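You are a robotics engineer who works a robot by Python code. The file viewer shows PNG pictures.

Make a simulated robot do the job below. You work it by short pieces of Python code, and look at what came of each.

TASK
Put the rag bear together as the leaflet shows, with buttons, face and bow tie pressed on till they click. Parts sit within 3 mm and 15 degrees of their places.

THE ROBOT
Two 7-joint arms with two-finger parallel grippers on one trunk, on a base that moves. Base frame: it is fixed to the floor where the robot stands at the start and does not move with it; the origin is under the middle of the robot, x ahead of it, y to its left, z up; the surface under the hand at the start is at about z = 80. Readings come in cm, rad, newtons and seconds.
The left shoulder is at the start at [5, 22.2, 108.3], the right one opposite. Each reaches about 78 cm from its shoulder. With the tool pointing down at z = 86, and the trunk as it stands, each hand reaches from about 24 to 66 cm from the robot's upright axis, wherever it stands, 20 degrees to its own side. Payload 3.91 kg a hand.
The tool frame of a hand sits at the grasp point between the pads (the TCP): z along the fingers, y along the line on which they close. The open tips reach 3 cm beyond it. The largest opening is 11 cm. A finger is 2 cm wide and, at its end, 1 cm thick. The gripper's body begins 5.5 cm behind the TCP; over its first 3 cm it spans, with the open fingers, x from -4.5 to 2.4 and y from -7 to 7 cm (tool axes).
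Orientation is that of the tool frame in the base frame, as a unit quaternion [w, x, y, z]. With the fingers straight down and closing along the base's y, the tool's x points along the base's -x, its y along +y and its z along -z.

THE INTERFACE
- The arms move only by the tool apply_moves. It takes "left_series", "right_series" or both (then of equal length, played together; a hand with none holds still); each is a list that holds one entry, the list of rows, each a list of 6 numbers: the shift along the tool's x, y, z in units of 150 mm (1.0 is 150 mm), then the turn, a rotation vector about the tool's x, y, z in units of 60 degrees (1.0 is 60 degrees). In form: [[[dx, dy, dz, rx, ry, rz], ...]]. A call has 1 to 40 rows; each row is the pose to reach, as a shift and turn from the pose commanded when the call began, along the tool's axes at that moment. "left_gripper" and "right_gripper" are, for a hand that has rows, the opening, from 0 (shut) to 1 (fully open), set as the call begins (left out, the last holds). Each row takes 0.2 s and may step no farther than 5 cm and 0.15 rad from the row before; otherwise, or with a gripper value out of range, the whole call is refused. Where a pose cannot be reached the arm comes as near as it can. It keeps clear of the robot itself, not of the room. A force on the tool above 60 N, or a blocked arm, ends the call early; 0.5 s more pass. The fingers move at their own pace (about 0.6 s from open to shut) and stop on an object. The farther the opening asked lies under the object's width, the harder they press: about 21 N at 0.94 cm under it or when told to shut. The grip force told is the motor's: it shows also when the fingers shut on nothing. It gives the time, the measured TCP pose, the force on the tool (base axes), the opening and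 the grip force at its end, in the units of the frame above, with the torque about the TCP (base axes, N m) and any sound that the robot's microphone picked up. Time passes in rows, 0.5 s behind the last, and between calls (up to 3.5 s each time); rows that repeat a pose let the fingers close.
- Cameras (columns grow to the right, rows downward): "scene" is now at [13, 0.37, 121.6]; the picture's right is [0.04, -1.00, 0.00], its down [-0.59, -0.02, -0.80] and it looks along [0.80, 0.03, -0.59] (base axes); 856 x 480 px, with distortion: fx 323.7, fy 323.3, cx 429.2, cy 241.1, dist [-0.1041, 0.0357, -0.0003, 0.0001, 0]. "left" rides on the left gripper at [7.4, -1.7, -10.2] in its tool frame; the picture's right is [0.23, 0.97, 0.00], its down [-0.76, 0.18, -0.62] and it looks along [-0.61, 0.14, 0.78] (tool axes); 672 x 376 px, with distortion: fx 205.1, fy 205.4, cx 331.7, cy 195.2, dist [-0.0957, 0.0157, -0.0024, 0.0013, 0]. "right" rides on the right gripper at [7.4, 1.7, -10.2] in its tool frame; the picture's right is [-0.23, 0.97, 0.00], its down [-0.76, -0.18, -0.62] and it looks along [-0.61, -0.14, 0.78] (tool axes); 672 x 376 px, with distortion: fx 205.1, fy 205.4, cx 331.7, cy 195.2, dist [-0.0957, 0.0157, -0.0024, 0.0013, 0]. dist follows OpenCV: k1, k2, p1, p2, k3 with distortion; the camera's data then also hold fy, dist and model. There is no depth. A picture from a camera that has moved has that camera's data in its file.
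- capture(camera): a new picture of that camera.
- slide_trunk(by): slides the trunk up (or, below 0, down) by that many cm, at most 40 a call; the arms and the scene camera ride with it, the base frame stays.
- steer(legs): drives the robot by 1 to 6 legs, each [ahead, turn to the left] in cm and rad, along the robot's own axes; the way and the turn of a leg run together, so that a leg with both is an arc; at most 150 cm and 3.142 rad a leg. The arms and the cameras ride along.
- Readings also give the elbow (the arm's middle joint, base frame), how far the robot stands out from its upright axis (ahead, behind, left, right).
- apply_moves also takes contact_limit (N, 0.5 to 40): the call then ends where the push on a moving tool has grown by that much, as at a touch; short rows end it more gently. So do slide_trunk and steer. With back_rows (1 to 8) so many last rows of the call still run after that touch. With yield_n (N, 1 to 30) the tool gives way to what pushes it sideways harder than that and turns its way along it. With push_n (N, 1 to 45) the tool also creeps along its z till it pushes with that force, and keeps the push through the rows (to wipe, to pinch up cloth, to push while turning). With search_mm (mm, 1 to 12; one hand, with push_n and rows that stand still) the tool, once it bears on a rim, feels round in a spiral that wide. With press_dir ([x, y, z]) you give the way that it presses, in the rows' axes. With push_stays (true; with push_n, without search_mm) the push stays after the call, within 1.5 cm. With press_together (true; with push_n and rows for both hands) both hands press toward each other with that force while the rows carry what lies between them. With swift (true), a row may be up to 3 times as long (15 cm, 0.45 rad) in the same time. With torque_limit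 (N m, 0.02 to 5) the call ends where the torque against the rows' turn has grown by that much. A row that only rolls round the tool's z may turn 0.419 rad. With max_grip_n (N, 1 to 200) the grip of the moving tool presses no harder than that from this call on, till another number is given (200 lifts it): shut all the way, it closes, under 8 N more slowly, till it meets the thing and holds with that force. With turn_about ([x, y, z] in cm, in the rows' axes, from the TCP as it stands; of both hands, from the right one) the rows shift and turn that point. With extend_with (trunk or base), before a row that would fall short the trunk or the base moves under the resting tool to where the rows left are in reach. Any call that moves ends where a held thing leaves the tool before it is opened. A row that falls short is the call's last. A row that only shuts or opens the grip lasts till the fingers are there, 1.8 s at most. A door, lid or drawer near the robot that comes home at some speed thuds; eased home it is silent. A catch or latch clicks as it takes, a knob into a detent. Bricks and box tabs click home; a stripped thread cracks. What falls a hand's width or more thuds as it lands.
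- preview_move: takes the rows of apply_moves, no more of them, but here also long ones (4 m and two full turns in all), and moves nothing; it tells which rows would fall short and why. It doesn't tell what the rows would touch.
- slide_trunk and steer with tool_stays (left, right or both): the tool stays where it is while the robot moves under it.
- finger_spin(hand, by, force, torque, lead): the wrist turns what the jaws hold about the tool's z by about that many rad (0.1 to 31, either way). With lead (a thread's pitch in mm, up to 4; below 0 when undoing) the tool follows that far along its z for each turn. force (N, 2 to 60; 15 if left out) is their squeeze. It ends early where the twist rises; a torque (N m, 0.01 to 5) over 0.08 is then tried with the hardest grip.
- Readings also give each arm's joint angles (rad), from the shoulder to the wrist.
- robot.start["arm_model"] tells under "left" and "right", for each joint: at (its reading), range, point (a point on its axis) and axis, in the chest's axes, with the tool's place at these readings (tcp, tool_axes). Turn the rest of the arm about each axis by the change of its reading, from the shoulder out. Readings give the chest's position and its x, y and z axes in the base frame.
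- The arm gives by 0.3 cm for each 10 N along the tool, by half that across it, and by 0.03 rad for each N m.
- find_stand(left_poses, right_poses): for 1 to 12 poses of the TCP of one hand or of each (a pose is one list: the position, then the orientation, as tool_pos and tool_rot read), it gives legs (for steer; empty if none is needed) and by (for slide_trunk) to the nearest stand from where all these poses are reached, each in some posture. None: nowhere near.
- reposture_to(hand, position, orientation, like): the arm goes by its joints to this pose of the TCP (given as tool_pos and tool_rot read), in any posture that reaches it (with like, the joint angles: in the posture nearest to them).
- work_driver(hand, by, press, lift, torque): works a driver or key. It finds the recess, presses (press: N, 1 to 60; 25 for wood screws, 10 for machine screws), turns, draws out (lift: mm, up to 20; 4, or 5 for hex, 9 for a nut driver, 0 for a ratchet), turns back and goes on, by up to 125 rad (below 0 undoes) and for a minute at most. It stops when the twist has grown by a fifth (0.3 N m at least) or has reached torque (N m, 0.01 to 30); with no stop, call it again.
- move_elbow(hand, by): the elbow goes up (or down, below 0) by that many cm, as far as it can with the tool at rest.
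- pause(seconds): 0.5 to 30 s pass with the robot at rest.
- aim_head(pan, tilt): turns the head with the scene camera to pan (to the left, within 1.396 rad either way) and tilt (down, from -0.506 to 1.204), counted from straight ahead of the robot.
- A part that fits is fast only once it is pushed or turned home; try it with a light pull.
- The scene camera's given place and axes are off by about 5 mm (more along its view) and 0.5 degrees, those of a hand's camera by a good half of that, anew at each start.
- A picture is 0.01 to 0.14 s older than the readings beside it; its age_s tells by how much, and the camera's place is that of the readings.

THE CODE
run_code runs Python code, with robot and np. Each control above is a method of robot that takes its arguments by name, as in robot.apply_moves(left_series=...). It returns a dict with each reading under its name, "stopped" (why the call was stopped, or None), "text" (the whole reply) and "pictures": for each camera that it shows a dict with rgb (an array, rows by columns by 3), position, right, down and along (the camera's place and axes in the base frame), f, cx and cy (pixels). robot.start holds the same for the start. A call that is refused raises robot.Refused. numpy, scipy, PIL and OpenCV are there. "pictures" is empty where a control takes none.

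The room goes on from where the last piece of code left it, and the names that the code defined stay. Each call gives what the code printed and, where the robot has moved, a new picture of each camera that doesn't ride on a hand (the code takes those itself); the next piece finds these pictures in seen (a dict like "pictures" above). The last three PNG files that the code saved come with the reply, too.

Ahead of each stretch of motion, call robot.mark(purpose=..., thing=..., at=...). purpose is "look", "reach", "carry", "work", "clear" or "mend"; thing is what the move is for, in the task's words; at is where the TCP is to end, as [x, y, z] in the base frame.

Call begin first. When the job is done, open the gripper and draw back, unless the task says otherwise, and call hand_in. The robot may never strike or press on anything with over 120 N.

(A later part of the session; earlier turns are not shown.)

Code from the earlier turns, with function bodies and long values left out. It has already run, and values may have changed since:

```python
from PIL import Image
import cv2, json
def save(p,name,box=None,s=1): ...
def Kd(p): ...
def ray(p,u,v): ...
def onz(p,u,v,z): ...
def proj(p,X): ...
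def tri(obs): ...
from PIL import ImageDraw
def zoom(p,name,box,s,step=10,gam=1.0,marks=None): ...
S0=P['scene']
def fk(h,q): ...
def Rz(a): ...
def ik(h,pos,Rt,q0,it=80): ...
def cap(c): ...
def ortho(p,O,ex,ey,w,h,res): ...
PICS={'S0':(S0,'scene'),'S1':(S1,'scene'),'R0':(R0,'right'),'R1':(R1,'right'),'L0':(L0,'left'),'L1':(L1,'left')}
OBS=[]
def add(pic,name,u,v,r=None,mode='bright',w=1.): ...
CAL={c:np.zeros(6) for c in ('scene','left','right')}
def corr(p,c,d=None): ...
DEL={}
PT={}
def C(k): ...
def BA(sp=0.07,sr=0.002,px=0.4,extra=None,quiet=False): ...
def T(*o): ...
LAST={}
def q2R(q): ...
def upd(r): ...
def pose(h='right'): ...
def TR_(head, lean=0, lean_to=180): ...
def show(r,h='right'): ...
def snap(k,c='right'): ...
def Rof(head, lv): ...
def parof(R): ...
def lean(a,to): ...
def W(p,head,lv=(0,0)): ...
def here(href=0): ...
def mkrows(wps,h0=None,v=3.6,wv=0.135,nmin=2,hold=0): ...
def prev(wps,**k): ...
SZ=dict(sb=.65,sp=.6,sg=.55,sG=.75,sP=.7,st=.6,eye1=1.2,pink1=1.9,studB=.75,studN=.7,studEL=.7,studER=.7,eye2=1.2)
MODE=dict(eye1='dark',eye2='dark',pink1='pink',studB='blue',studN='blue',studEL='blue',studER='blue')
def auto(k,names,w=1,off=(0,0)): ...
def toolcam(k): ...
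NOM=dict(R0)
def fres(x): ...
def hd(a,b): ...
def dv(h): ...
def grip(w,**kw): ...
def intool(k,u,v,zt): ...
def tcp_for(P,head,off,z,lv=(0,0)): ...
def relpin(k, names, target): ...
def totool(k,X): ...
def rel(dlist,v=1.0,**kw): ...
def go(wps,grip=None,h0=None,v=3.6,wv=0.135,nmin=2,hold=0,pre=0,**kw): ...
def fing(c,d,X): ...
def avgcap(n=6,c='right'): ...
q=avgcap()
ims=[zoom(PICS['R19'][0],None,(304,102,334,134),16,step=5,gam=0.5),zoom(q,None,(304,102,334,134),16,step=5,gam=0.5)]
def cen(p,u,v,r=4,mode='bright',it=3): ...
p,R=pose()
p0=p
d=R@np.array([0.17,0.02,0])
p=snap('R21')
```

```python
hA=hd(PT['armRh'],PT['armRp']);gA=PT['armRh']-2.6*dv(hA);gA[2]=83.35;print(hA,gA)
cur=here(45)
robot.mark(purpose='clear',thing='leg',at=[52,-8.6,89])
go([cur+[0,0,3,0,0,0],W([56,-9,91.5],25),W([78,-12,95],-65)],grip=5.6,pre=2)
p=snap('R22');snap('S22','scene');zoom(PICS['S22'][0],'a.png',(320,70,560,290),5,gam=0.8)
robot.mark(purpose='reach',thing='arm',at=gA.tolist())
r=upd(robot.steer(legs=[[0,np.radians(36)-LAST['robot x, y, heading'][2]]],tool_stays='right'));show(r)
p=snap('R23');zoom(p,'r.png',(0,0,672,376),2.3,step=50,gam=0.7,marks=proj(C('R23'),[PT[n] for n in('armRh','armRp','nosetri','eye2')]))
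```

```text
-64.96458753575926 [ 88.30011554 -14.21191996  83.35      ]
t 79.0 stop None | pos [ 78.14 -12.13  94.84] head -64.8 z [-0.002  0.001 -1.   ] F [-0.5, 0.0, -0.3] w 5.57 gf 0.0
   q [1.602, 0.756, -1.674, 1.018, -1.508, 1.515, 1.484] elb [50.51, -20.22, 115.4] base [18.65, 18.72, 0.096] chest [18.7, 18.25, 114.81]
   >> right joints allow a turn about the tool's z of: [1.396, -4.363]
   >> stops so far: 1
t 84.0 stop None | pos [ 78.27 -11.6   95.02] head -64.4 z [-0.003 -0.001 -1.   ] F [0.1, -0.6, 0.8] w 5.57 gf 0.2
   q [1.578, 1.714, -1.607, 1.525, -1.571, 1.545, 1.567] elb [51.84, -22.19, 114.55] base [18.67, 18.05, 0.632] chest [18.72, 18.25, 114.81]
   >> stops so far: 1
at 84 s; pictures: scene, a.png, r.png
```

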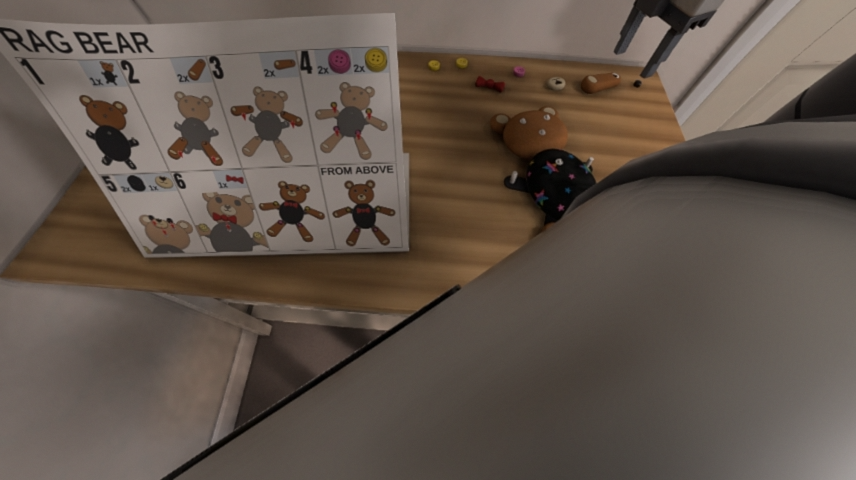

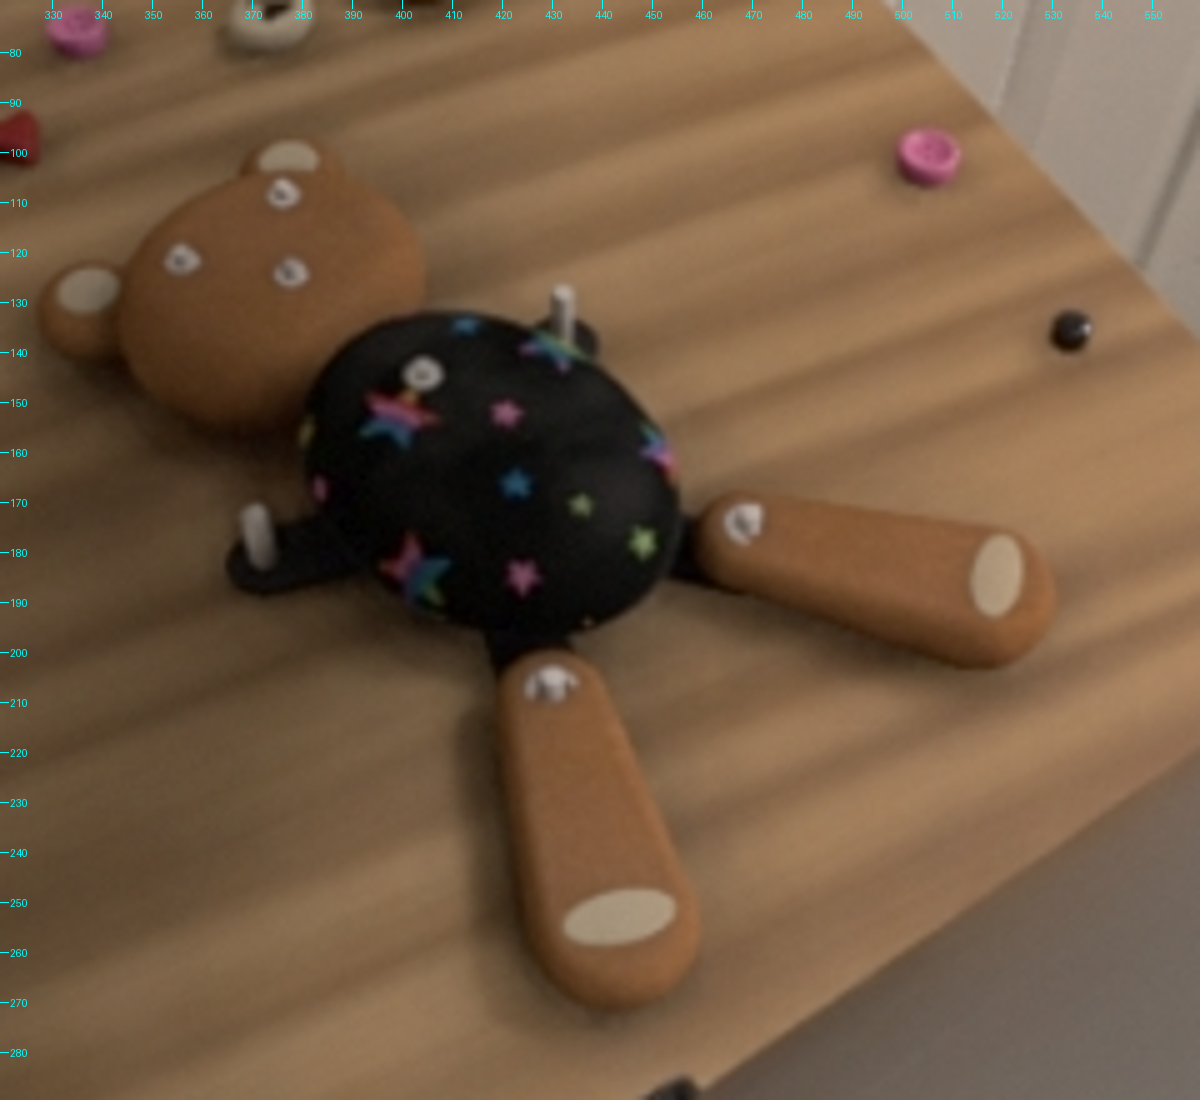

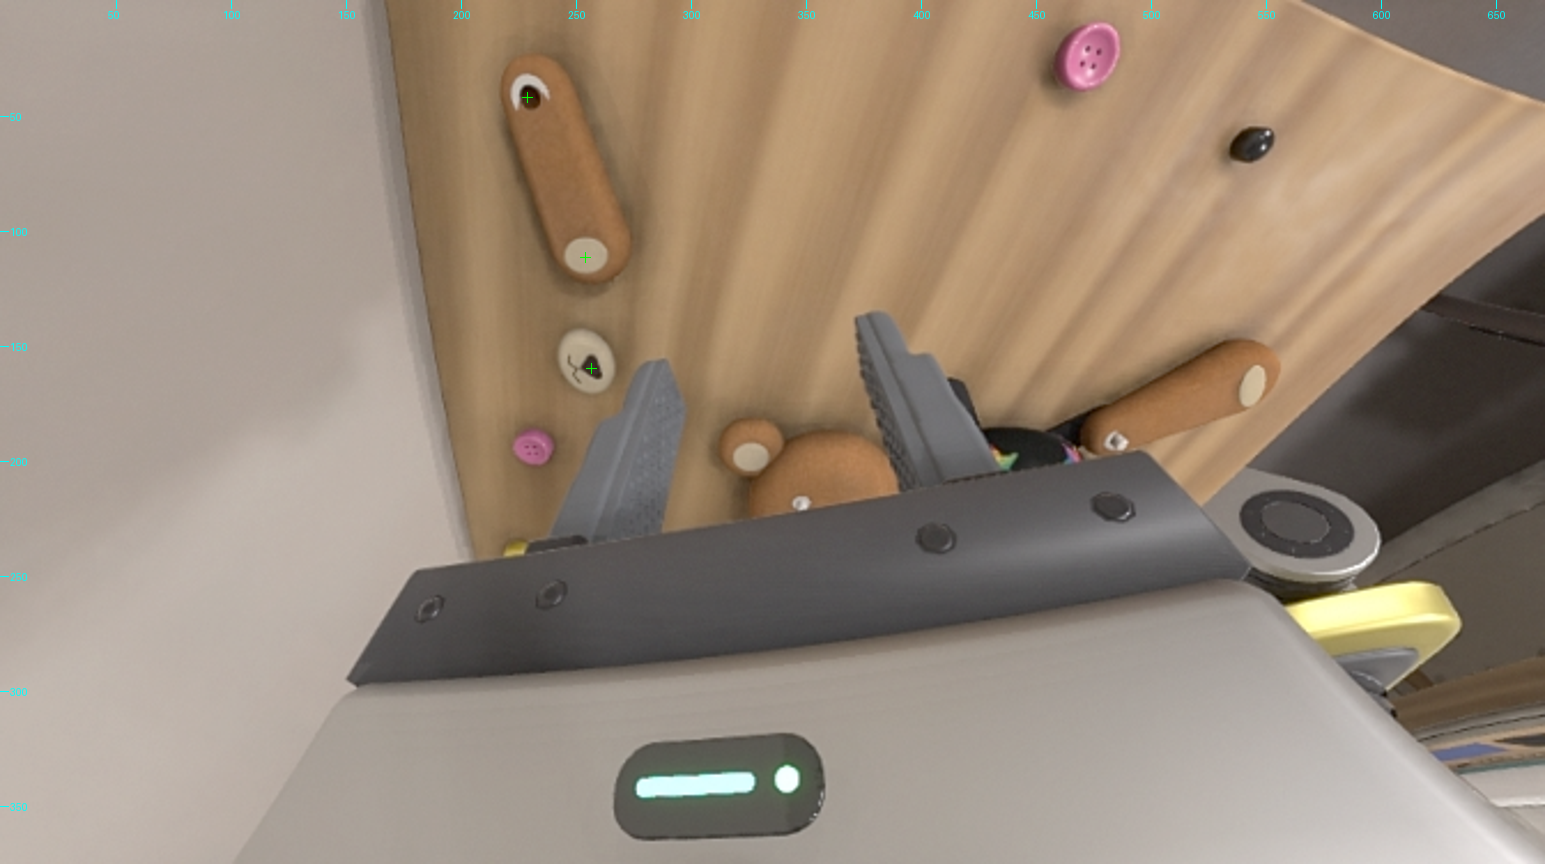

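```python
snap('S23','scene')
auto('S22',['sb','sp','sg','sG','sP','eye1','eye2','studB','studN','studEL','studER'])
add('R23','armRh',230,42,7,'dark');add('R23','armRp',254.3,110.6);add('R23','nosetri',257,159.5,w=.6);add('R23','pink2',230.8,194.3,w=.5);add('R23','eye1',543.5,62.5,13,'dark',w=.5);add('R23','hipR',486.5,191.8,w=.4)
add('R23','legRp',544,167.5,w=.6);add('S22','legRp',518.7,184.4,w=.6);add('S22','legLp',443.4,252.8,w=.6)
add('R23','pink1h',474.2,25,w=.6);add('R7','pink1h',572.5,116.8,w=.6);add('S22','pink1h',505.5,99.8,w=.4);add('S11','pink1h',521.5,95,w=.4)
BA(sp=0.12,sr=0.003,extra=fing,quiet=True)
for n in('armRh','armRp','legRp','legLp','hipL','hipR','shL','shR','pink1h','eye1'): print(n,PT[n].round(2))
print('legs',hd(PT['hipL'],PT['legLp']),hd(PT['hipR'],PT['legRp']))
zoom(PICS['S23'][0],'a.png',(310,150,420,260),10,gam=.8)
zoom(PICS['R3'][0],'r.png',(170,0,300,70),10,gam=.8)
```

```text
sb 0.4 -0.0; sp 0.2 0.1; sg 0.4 -0.2; sG 0.5 -0.3; sP 0.4 0.1; eye1 -0.1 0.0; eye2 -0.1 -0.0; studB 0.1 0.2; studN 0.0 0.5; studEL -0.2 0.1; studER -0.2 0.2; 
armRh [ 89.23 -16.5   81.82]
armRp [ 86.62 -10.62  82.52]
legRp [ 48.04 -11.96  82.52]
legLp [43.54  4.59 82.56]
hipL [51.47  2.57 82.76]
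hipR [53.8  -6.15 82.69]
shL [61.66  7.82 82.72]
shR [65.23 -5.68 82.72]
pink1h [ 66.81 -23.12  80.79]
eye1 [ 56.72 -22.43  80.31]
legs -14.32230473521229 45.241876470774365
at 84 s; pictures: a.png, r.png
```

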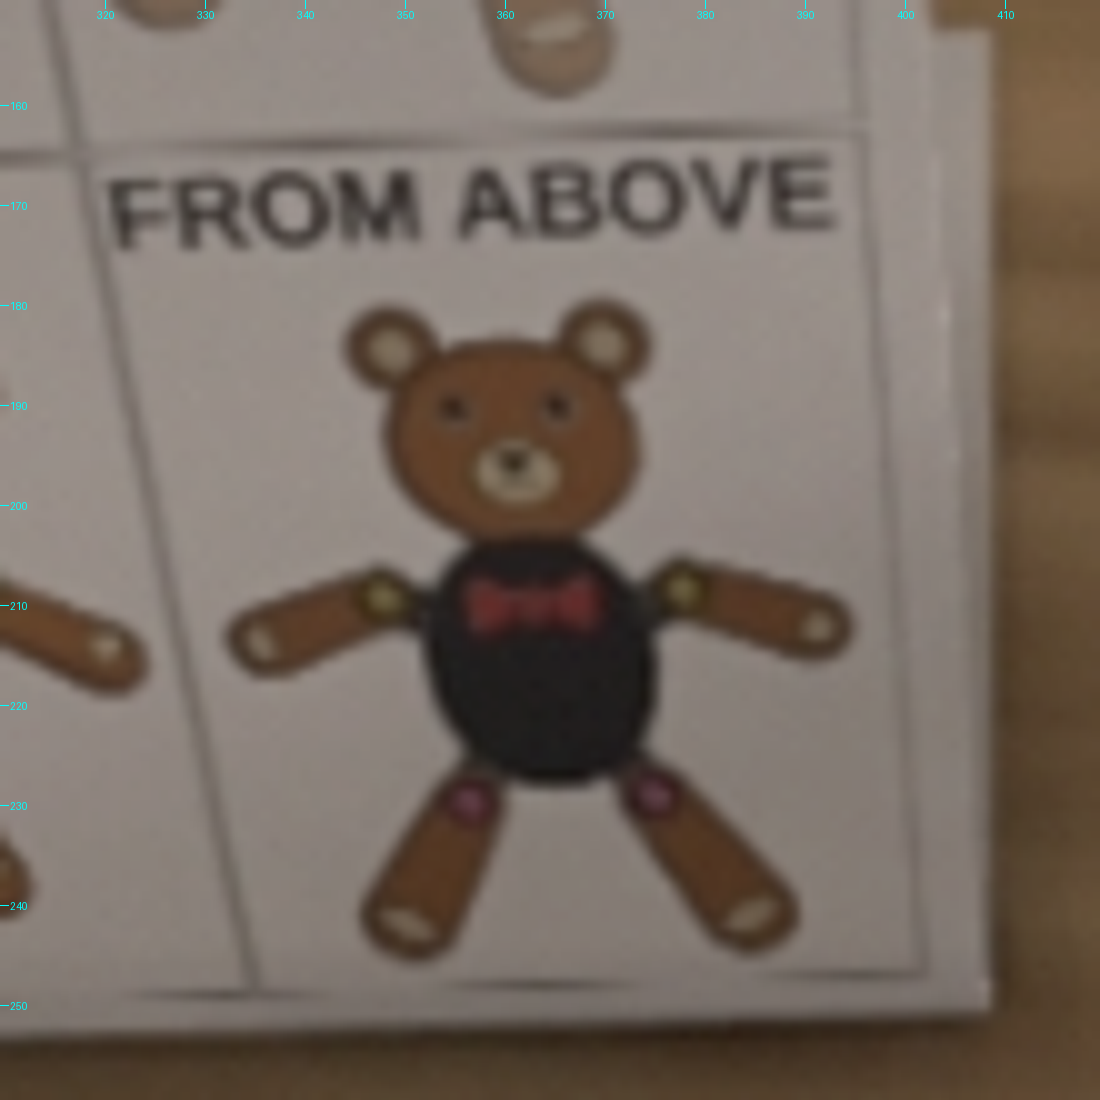

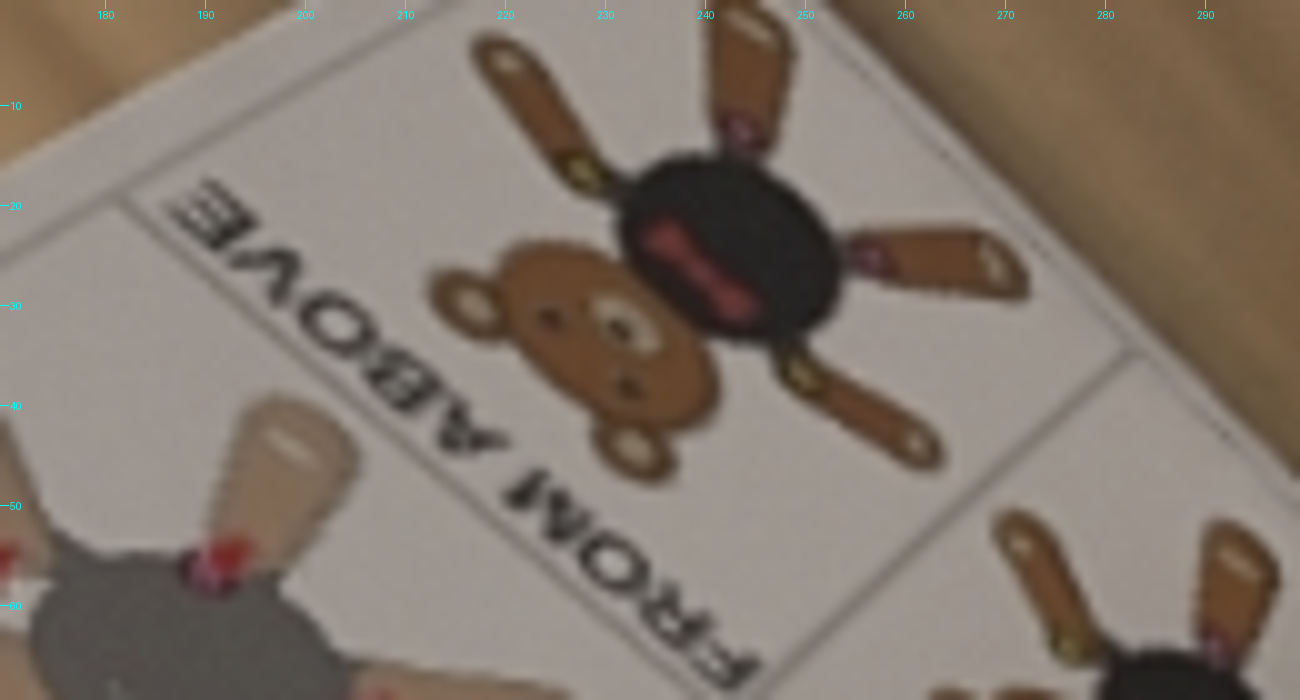

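```python
K,dd=Kd(S0)
def und(a): return cv2.undistortPoints(np.array(a,float)[:,None],K,dd)[:,0]
src=und([(347.8,209.2),(377.7,208.5),(356.5,229.6),(375,229),(354.8,190.3),(365.2,190.1)])
dst=np.array([PT[n][:2] for n in('shL','shR','hipL','hipR','studEL','studER')])
Hm,_=cv2.findHomography(src,dst);mp=lambda a:cv2.perspectiveTransform(np.array(a)[:,None],Hm)[:,0]
print((mp(src)-dst).round(2))
pw=mp(und([(335.4,213.8),(391.3,212.2),(350.5,242.1),(384.7,241)]))
for i,n in enumerate(('shL','shR','hipL','hipR')): print(n,hd(mp(src)[i],pw[i]).round(1),np.linalg.norm(mp(src)[i]-pw[i]).round(2))
hA=hd(PT['armRh'],PT['armRp']);gA=PT['armRh']-2.5*dv(hA);gA[2]=83.35;print(hA,gA)
wp=[W(gA+[-.8,.1,6],hA),W(gA,hA)];prev(wp)
```

```text
[[ 0.01 -0.03]
 [-0.    0.01]
 [-0.01  0.01]
 [ 0.   -0.01]
 [-0.    0.04]
 [-0.   -0.03]]
shL -55.1 6.54
shR 86.1 6.6
hipL -14.5 8.28
hipR 44.5 8.36
-66.08364416672403 [ 88.2177032  -14.21682939  83.35      ]
7 rows: every row is in reach
at 84 s; pictures: scene
```

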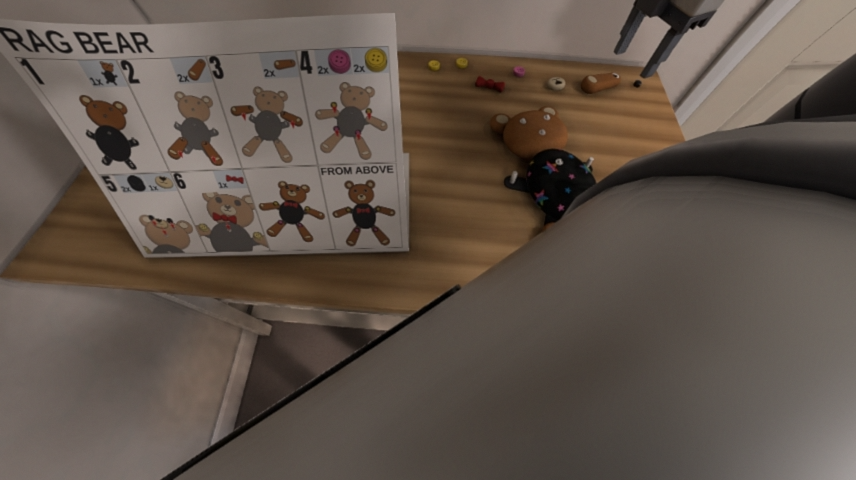

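```python
go(wp,v=3.0)
p=snap('R24');zoom(p,'r.png',(0,0,672,376),2.3,step=50,gam=0.7,marks=proj(C('R24'),[PT[n] for n in('armRh','eye2')]))
u,v=cen(p,*proj(C('R24'),PT['armRh'])[0],10,'dark');print(u,v,intool('R24',u,v,pose()[0][2]-81.8))
```

```text
t 86.1 stop None | pos [ 88.22 -14.24  83.35] head -65.8 z [ 0.001  0.002 -1.   ] F [0.3, 0.6, -0.1] w 5.57 gf 0.0
   q [1.25, 1.246, -1.672, 0.665, -1.304, 1.243, 1.157] elb [60.85, -12.48, 111.1] base [18.67, 18.04, 0.632] chest [18.71, 18.25, 114.81]
   >> right joints allow a turn about the tool's z of: [1.745, -4.189]
   >> stops so far: 1
323.125710699096 134.68087104481282 [ 2.47032606e+00 -4.04327915e-04  1.55000000e+00]
at 86 s; pictures: scene, r.png
```

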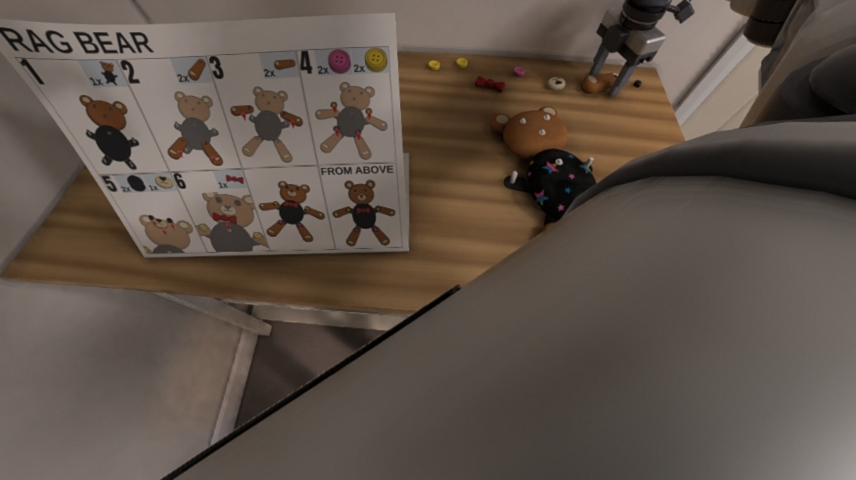

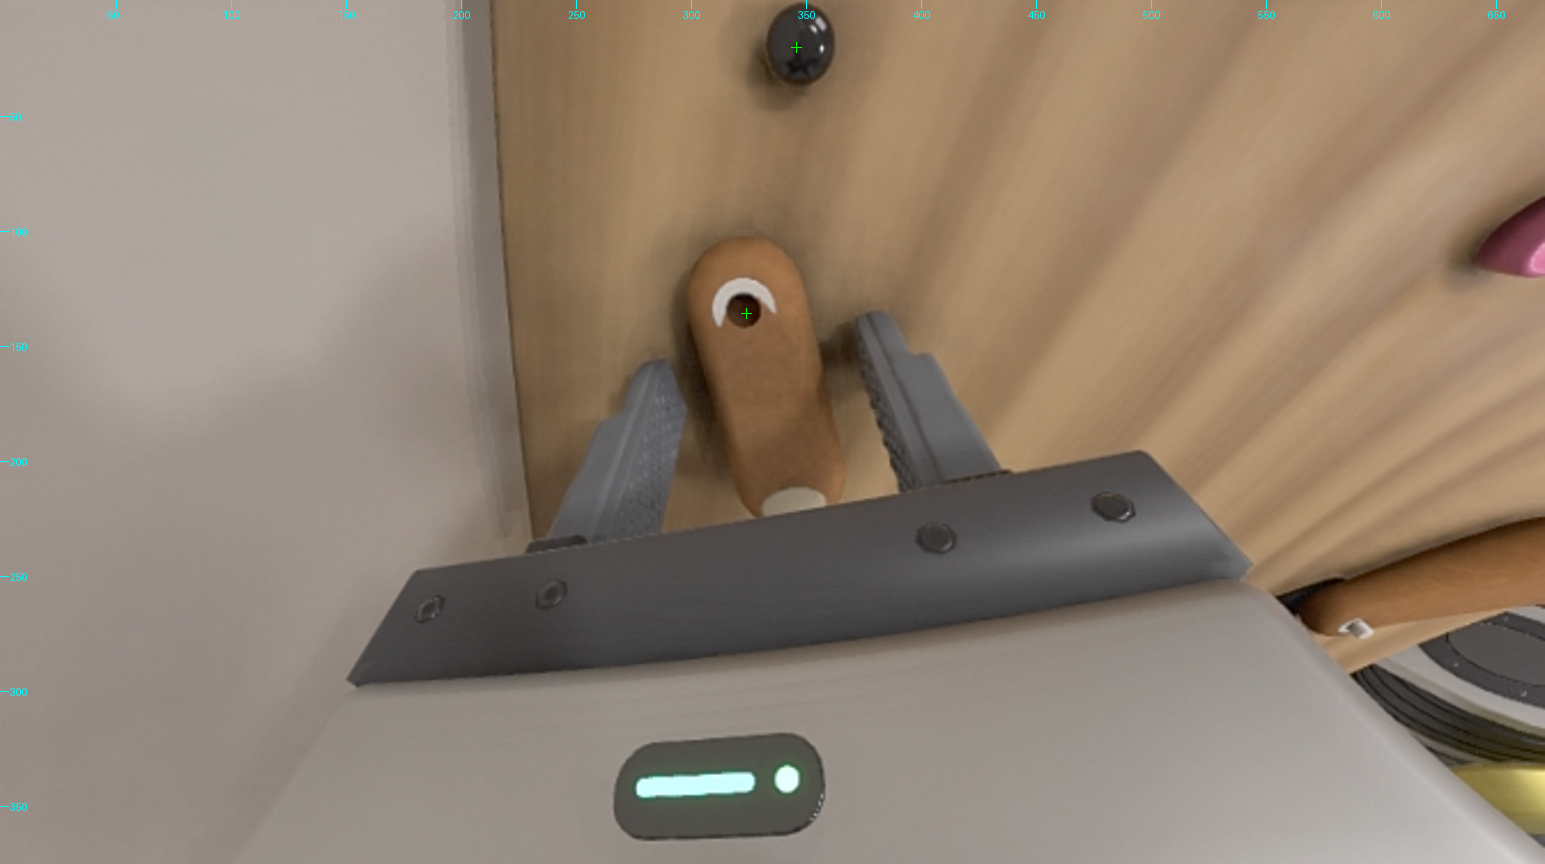

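```python
add('R24','armRh',u,v);add('R24','eye2',347.3,19,w=.5)
grip(0);snap('R25')
u,v=cen(PICS['R25'][0],u,v,10,'dark');ht=intool('R25',u,v,1.55);print(u,v,ht)
lv=lean(3,125);Rt=Rof(-55,lv)
t=PT['shL']-Rt@(ht+[-.09+0.6,2.0,1.8+1.0]);print(t)
robot.mark(purpose='carry',thing='arm',at=[60.2,9.9,83.4])
cur=here(-66)
wp=[cur+[-.2,0,4,0,0,0],W([78,-3,92],-60,lv/2),W(t+[3.5,2,4],-55,lv),W(t+[.5,.3,.8],-55,lv),W(t,-55,lv)]
prev(wp);go(wp)
p=snap('R26');zoom(p,'r.png',(200,0,480,190),5.4,gam=0.7,marks=proj(C('R26'),[PT[n] for n in('shL','sb','sp','sg','sG','sP','studB')]))
```

```text
t 87.0 stop None | pos [ 88.23 -14.23  83.38] head -66.2 z [ 0.001  0.004 -1.   ] F [0.4, 1.1, 0.1] w 3.2 gf 21.3
   q [1.25, 1.246, -1.67, 0.665, -1.304, 1.244, 1.166] elb [60.41, -12.75, 111.17] base [18.67, 18.04, 0.632] chest [18.71, 18.25, 114.81]
   >> right joints allow a turn about the tool's z of: [1.745, -4.189]
   >> stops so far: 1
322.8414678853876 135.2438496414707 [ 2.44043691 -0.02555888  1.55      ]
[61.45668204 11.55590061 86.90694404]
15 rows: every row is in reach
t 90.5 stop None | pos [61.54 11.74 86.84] head -54.9 z [ 0.024 -0.044 -0.999] F [0.5, 0.4, -0.4] w 3.2 gf 21.1
   q [1.337, 1.365, -1.7, 2.264, -1.869, 1.374, 2.531] elb [59.11, -15.39, 113.09] base [18.67, 18.05, 0.632] chest [18.73, 18.27, 115.34]
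   >> right joints allow a turn about the tool's z of: [0.349, -5.411]
   >> stops so far: 1
at 90 s; pictures: scene, r.png
```

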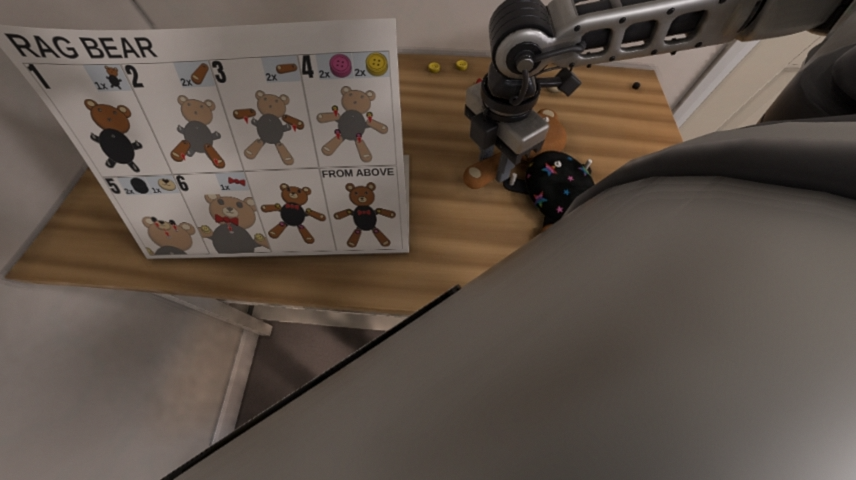

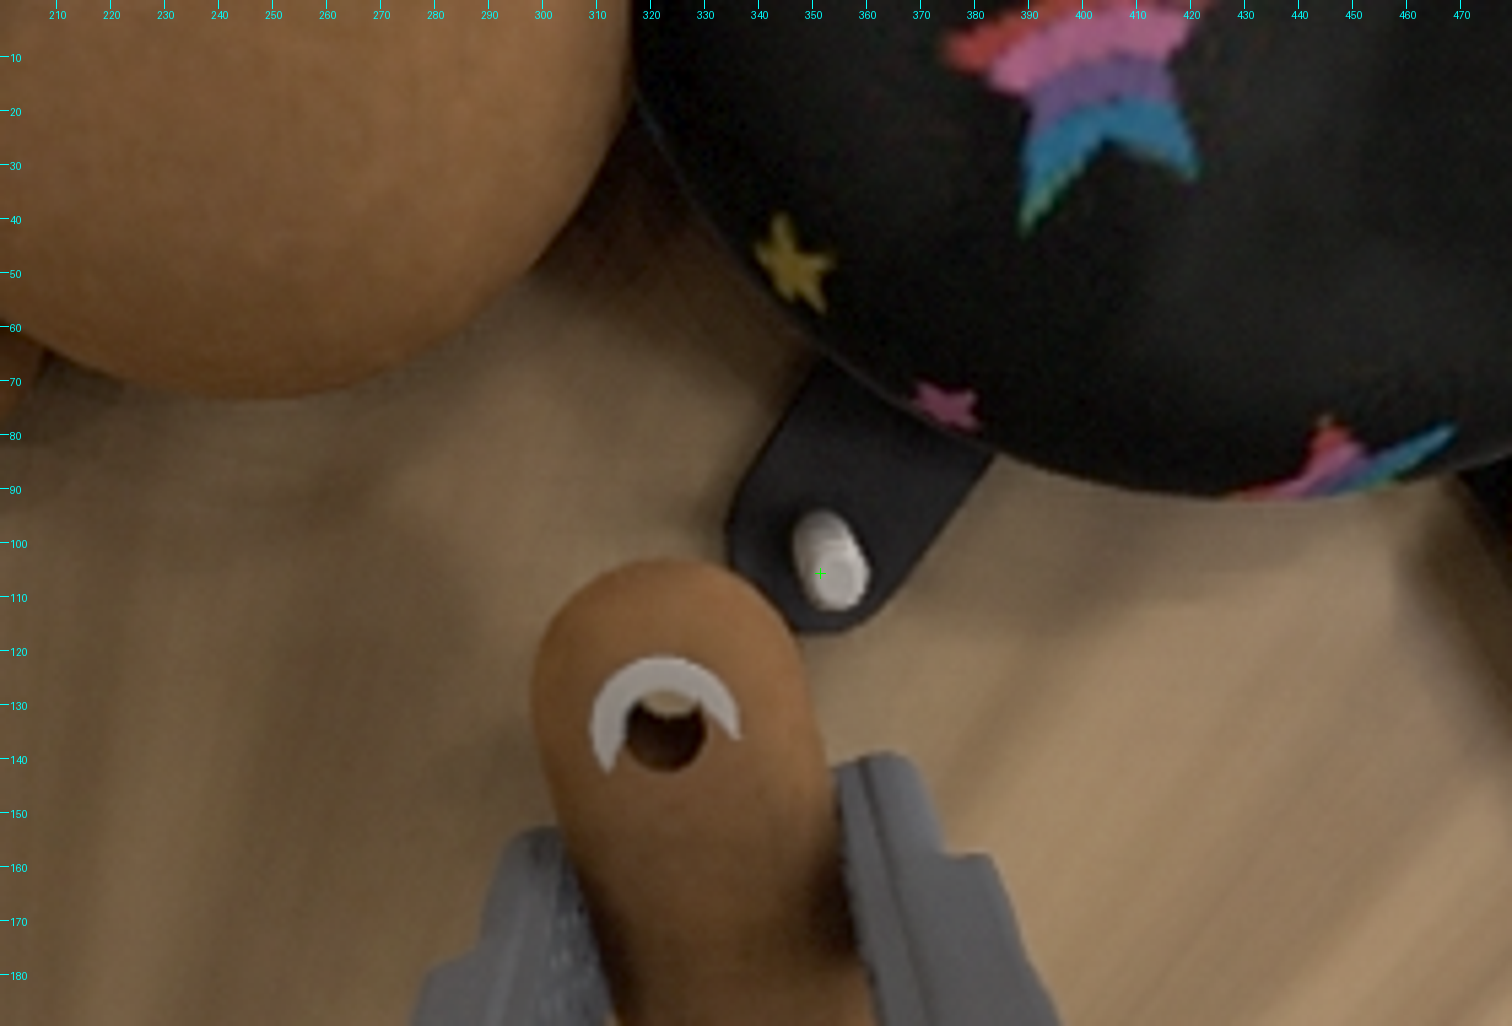

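```python
def circ(k,c,rad,axis=(0,0,1),n=28):
    # pixels of a circle given in the tool frame
    q=corr(NOM,CAL['right']);a=np.array(axis,float);a/=np.linalg.norm(a);e1=np.cross([0,1,0],a);e1/=np.linalg.norm(e1);e2=np.cross(a,e1)
    th=np.linspace(0,2*np.pi,n,endpoint=False)
    return proj(q,np.array(c)+rad*(np.outer(np.cos(th),e1)+np.outer(np.sin(th),e2)))
def zc(p,name,box,s,circs,gam=.6,step=5):
    im=zoom(p,None,box,s,step=step,gam=gam);d=ImageDraw.Draw(im)
    for c in circs:
        for u,v in c:
            x=(u-box[0]+.5)*s;y=(v-box[1]+.5)*s;d.ellipse([x-1.5,y-1.5,x+1.5,y+1.5],fill=(0,255,0))
    if name: im.save(name)
    return im
q=avgcap();PICS['R26']=(q,'right')
zp=totool('R26',PT['shL'])[2];pt=intool('R26',354.2,106,zp);ht=intool('R26',322.7,134.8,1.55);hb=ht+[-.09,0,1.8];print(pt,ht,hb)
zc(q,'r.png',(302,88,370,150),16,[circ(0,pt,.38),circ(0,ht,.44),circ(0,hb,.44)])
```

```text
[2.92745589 2.18752002 4.19910261] [ 2.46905279 -0.02675485  1.55      ] [ 2.37905279 -0.02675485  3.35      ]
at 90 s; pictures: r.png
```

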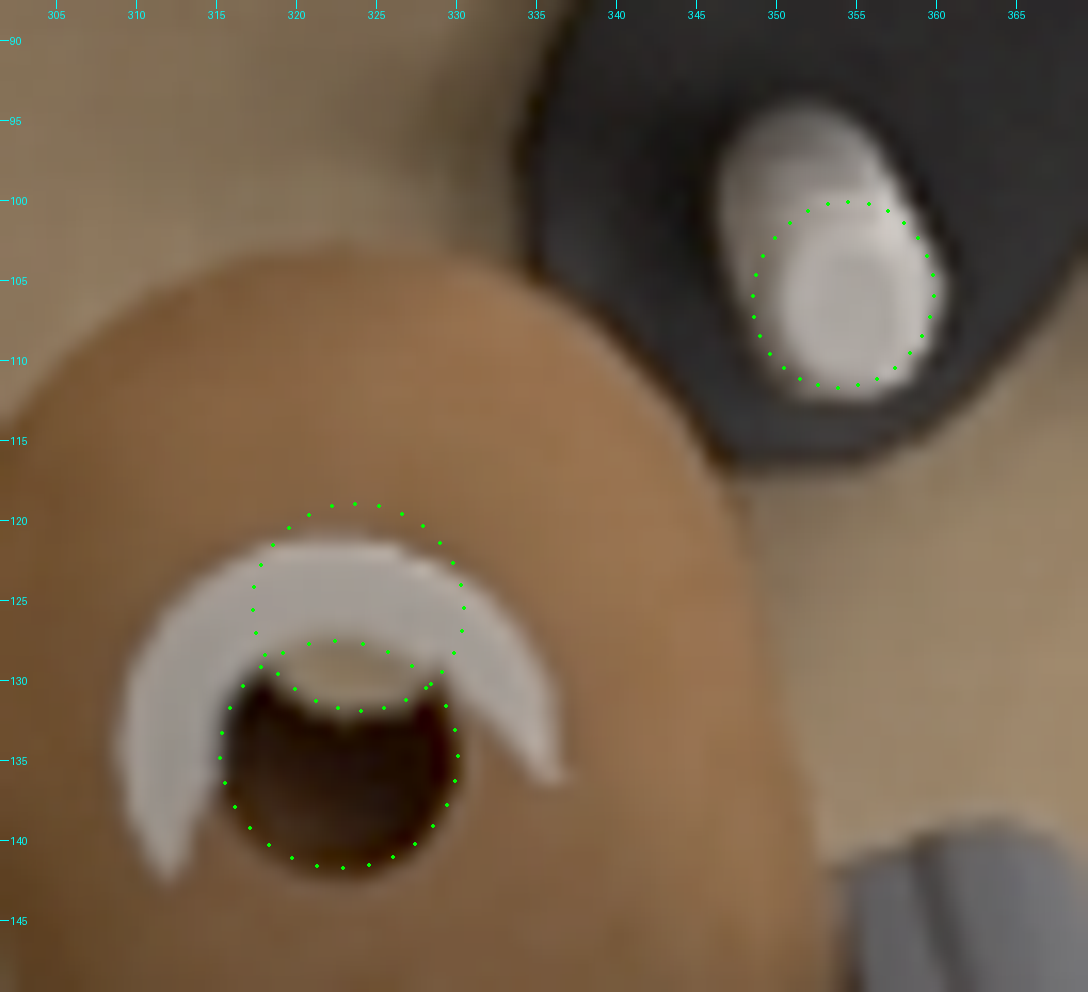

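```python
MODE.update(sy='yel2',sq='mag');SZ.update(sy=.7,sq=.6)
_cen=cen
def cen(p,u,v,r=4,mode='bright',it=3):
    if mode=='yel2':
        a=p['rgb'].astype(float);g=np.clip(a[...,1]-a[...,2]-0.9*np.maximum(a[...,0]-a[...,1],0),0,255)
        return _cen({'rgb':np.dstack([g]*3)},u,v,r,'bright',it)
    return _cen(p,u,v,r,mode,it)
add('R26','shL',354.5,106.6);add('R26','sy',346.3,48.6,11,'yel2');add('R26','sq',374.8,74.5,9,'mag')
add('R4','sy',520.4,177,5,'yel2');add('R4','sq',513,188,4,'mag');add('R11','sy',481.8,108.8,6,'yel2');add('S22','sq',383.4,167.2,2.5,'mag',w=.5)
BA(sp=0.12,sr=0.003,extra=fing,quiet=True)
def resid(k): return [(o[1],np.round(o[2:4],1).tolist(),(proj(C(k),PT[o[1]])[0]-o[2:4]).round(1).tolist()) for o in OBS if o[0]==k and o[1] in PT]
print(resid('R26'),PT['sy'],PT['sq'],PT['shL'],DEL['R26'].round(3))
pt=totool('R26',PT['shL']);HBt=np.array([2.36,-0.03,3.35]);p,R=pose();d=R@(pt-HBt);print(pt,d)
p0=p
r=rel([np.r_[d[:2]*.9,-.2],np.r_[d[:2],d[2]+0.25]],v=0.9)
print(pose()[0]-p0)
p=snap('R27');m=auto('R27',['sy','sq']);zoom(p,'r.png',(200,0,480,190),5.4,gam=0.7,marks=m)
BA(sp=0.12,sr=0.003,extra=fing,quiet=True)
pt=totool('R27',PT['shL']);print(resid('R27'),pt,pose()[1]@(pt-HBt))
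```

```text
[('shL', [354.5, 106.6], [-0.2, -0.2]), ('sy', [346.2, 48.6], [0.0, 0.1]), ('sq', [374.8, 74.7], [0.1, 0.0])] [63.48242501  5.02157197 83.22735781] [61.28472546  5.59708434 82.93797491] [61.60717918  7.82707614 82.73669802] [ 0.117  0.045 -0.05   0.    -0.001 -0.   ]
[2.9166982  2.18545675 4.1250087 ] [-1.4748271  -1.7620951  -0.73396584]
t 91.8 stop None | pos [60.02  9.77 86.22] head -54.9 z [ 0.027 -0.043 -0.999] F [0.7, 0.1, -0.2] w 3.2 gf 21.0
   q [1.3, 1.433, -1.719, 2.33, -1.92, 1.344, 2.539] elb [58.02, -16.79, 113.36] base [18.67, 18.05, 0.632] chest [18.71, 18.25, 115.33]
   >> right joints allow a turn about the tool's z of: [0.349, -5.585]
   >> stops so far: 1
[-1.52 -1.97 -0.62]
sy 3.9 -1.3; sq 3.6 -0.4; 
[('sy', [308.5, 70.1], [-0.1, 0.2]), ('sq', [339.7, 95.0], [-0.0, -0.2])] [ 2.38623923 -0.15961851  3.47765281] [ 0.12459662  0.04749966 -0.12650754]
at 92 s; pictures: scene, r.png
```

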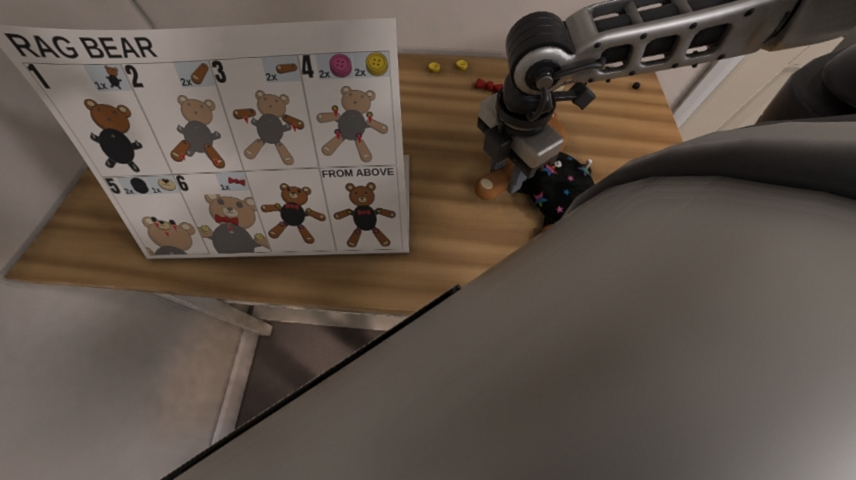

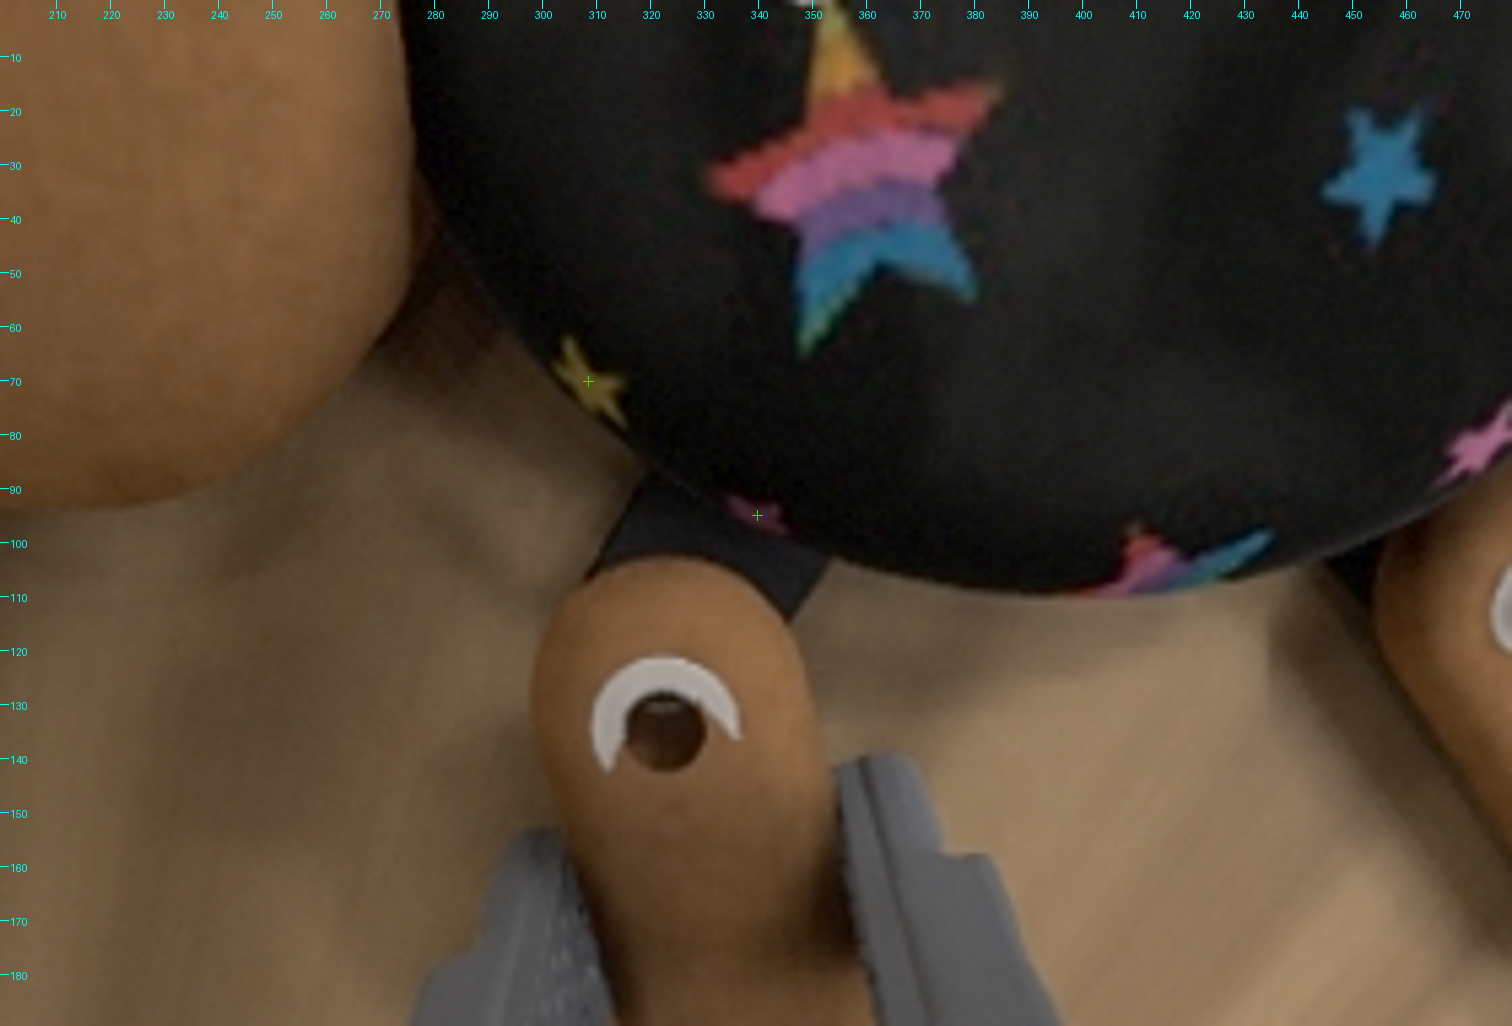

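```python
q=avgcap()
add('R27','sb',455,32,15,'cyan');BA(sp=0.12,sr=0.003,extra=fing,quiet=True)
pt=totool('R27',PT['shL']);print(resid('R27'),pt)
a=zc(q,None,(308,115,338,146),20,[],gam=.5);b=zc(q,None,(308,115,338,146),20,[circ(0,pt,.39),circ(0,HBt,.44)],gam=.5)
Image.fromarray(np.hstack([np.array(a),np.array(b)])).save('r.png')
```

```text
[('sy', [308.5, 70.1], [-0.1, 0.1]), ('sq', [339.7, 95.0], [-0.0, -0.3]), ('sb', [455.5, 31.6], [0.0, 0.2])] [ 2.40469621 -0.15150058  3.4359239 ]
at 92 s; pictures: r.png
```

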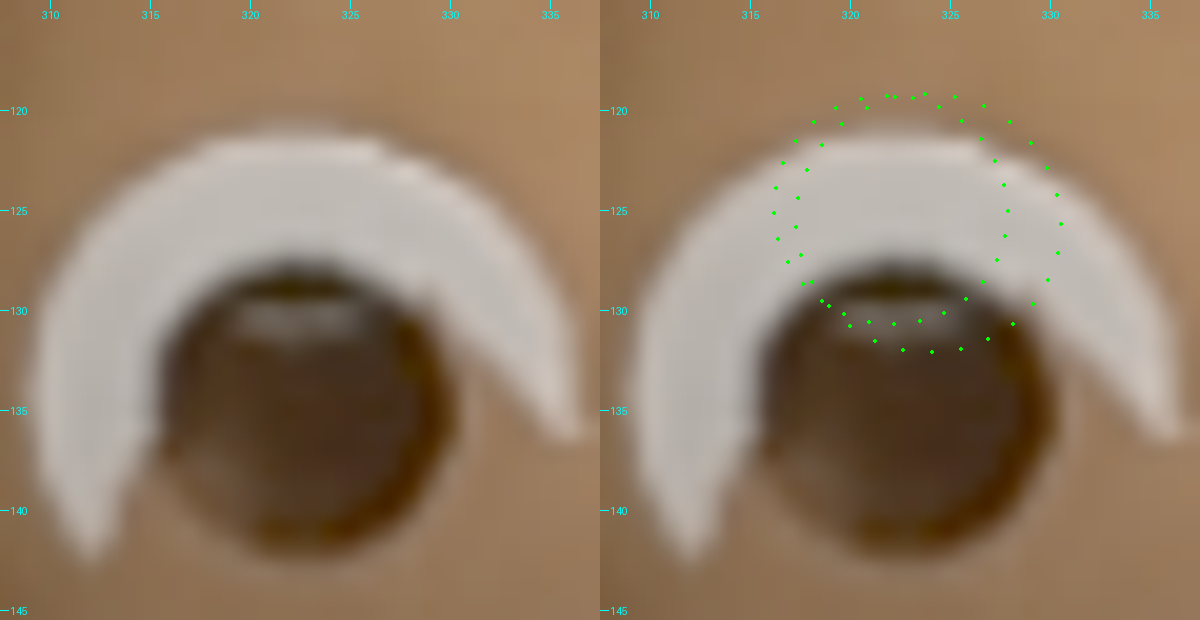

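```python
p,R=pose();p0=p;d=R@np.array([0.02,-0.12,0]);d[2]=0
r=rel([d,d+[0,0,-.15],d+[0,0,-2.95]],v=0.3,contact_limit=3)
print(pose()[0]-p0)
p=snap('R28');zoom(p,'r.png',(200,0,480,190),5.4,gam=0.7)
```

```text
t 93.2 stop stopped in row 4 (right hand): the force on the tool changed by as much as was asked; the commanded pose now lies on the row's line, as far along as the tool got | pos [60.15  9.87 85.86] head -54.9 z [ 0.027 -0.043 -0.999] F [-0.3, 0.4, -0.4] w 3.2 gf 20.9
   q [1.292, 1.428, -1.719, 2.321, -1.925, 1.337, 2.539] elb [57.69, -16.66, 113.15] base [18.67, 18.04, 0.632] chest [18.72, 18.25, 115.33]
   >> right joints allow a turn about the tool's z of: [0.349, -5.585]
   >> stops so far: 1
   >> stopped in row 4 (right hand): the force on the tool changed by as much as was asked; the commanded pose now lies on the row's line, as far along as the tool got
[ 0.13  0.1  -0.36]
at 93 s; pictures: scene, r.png
```

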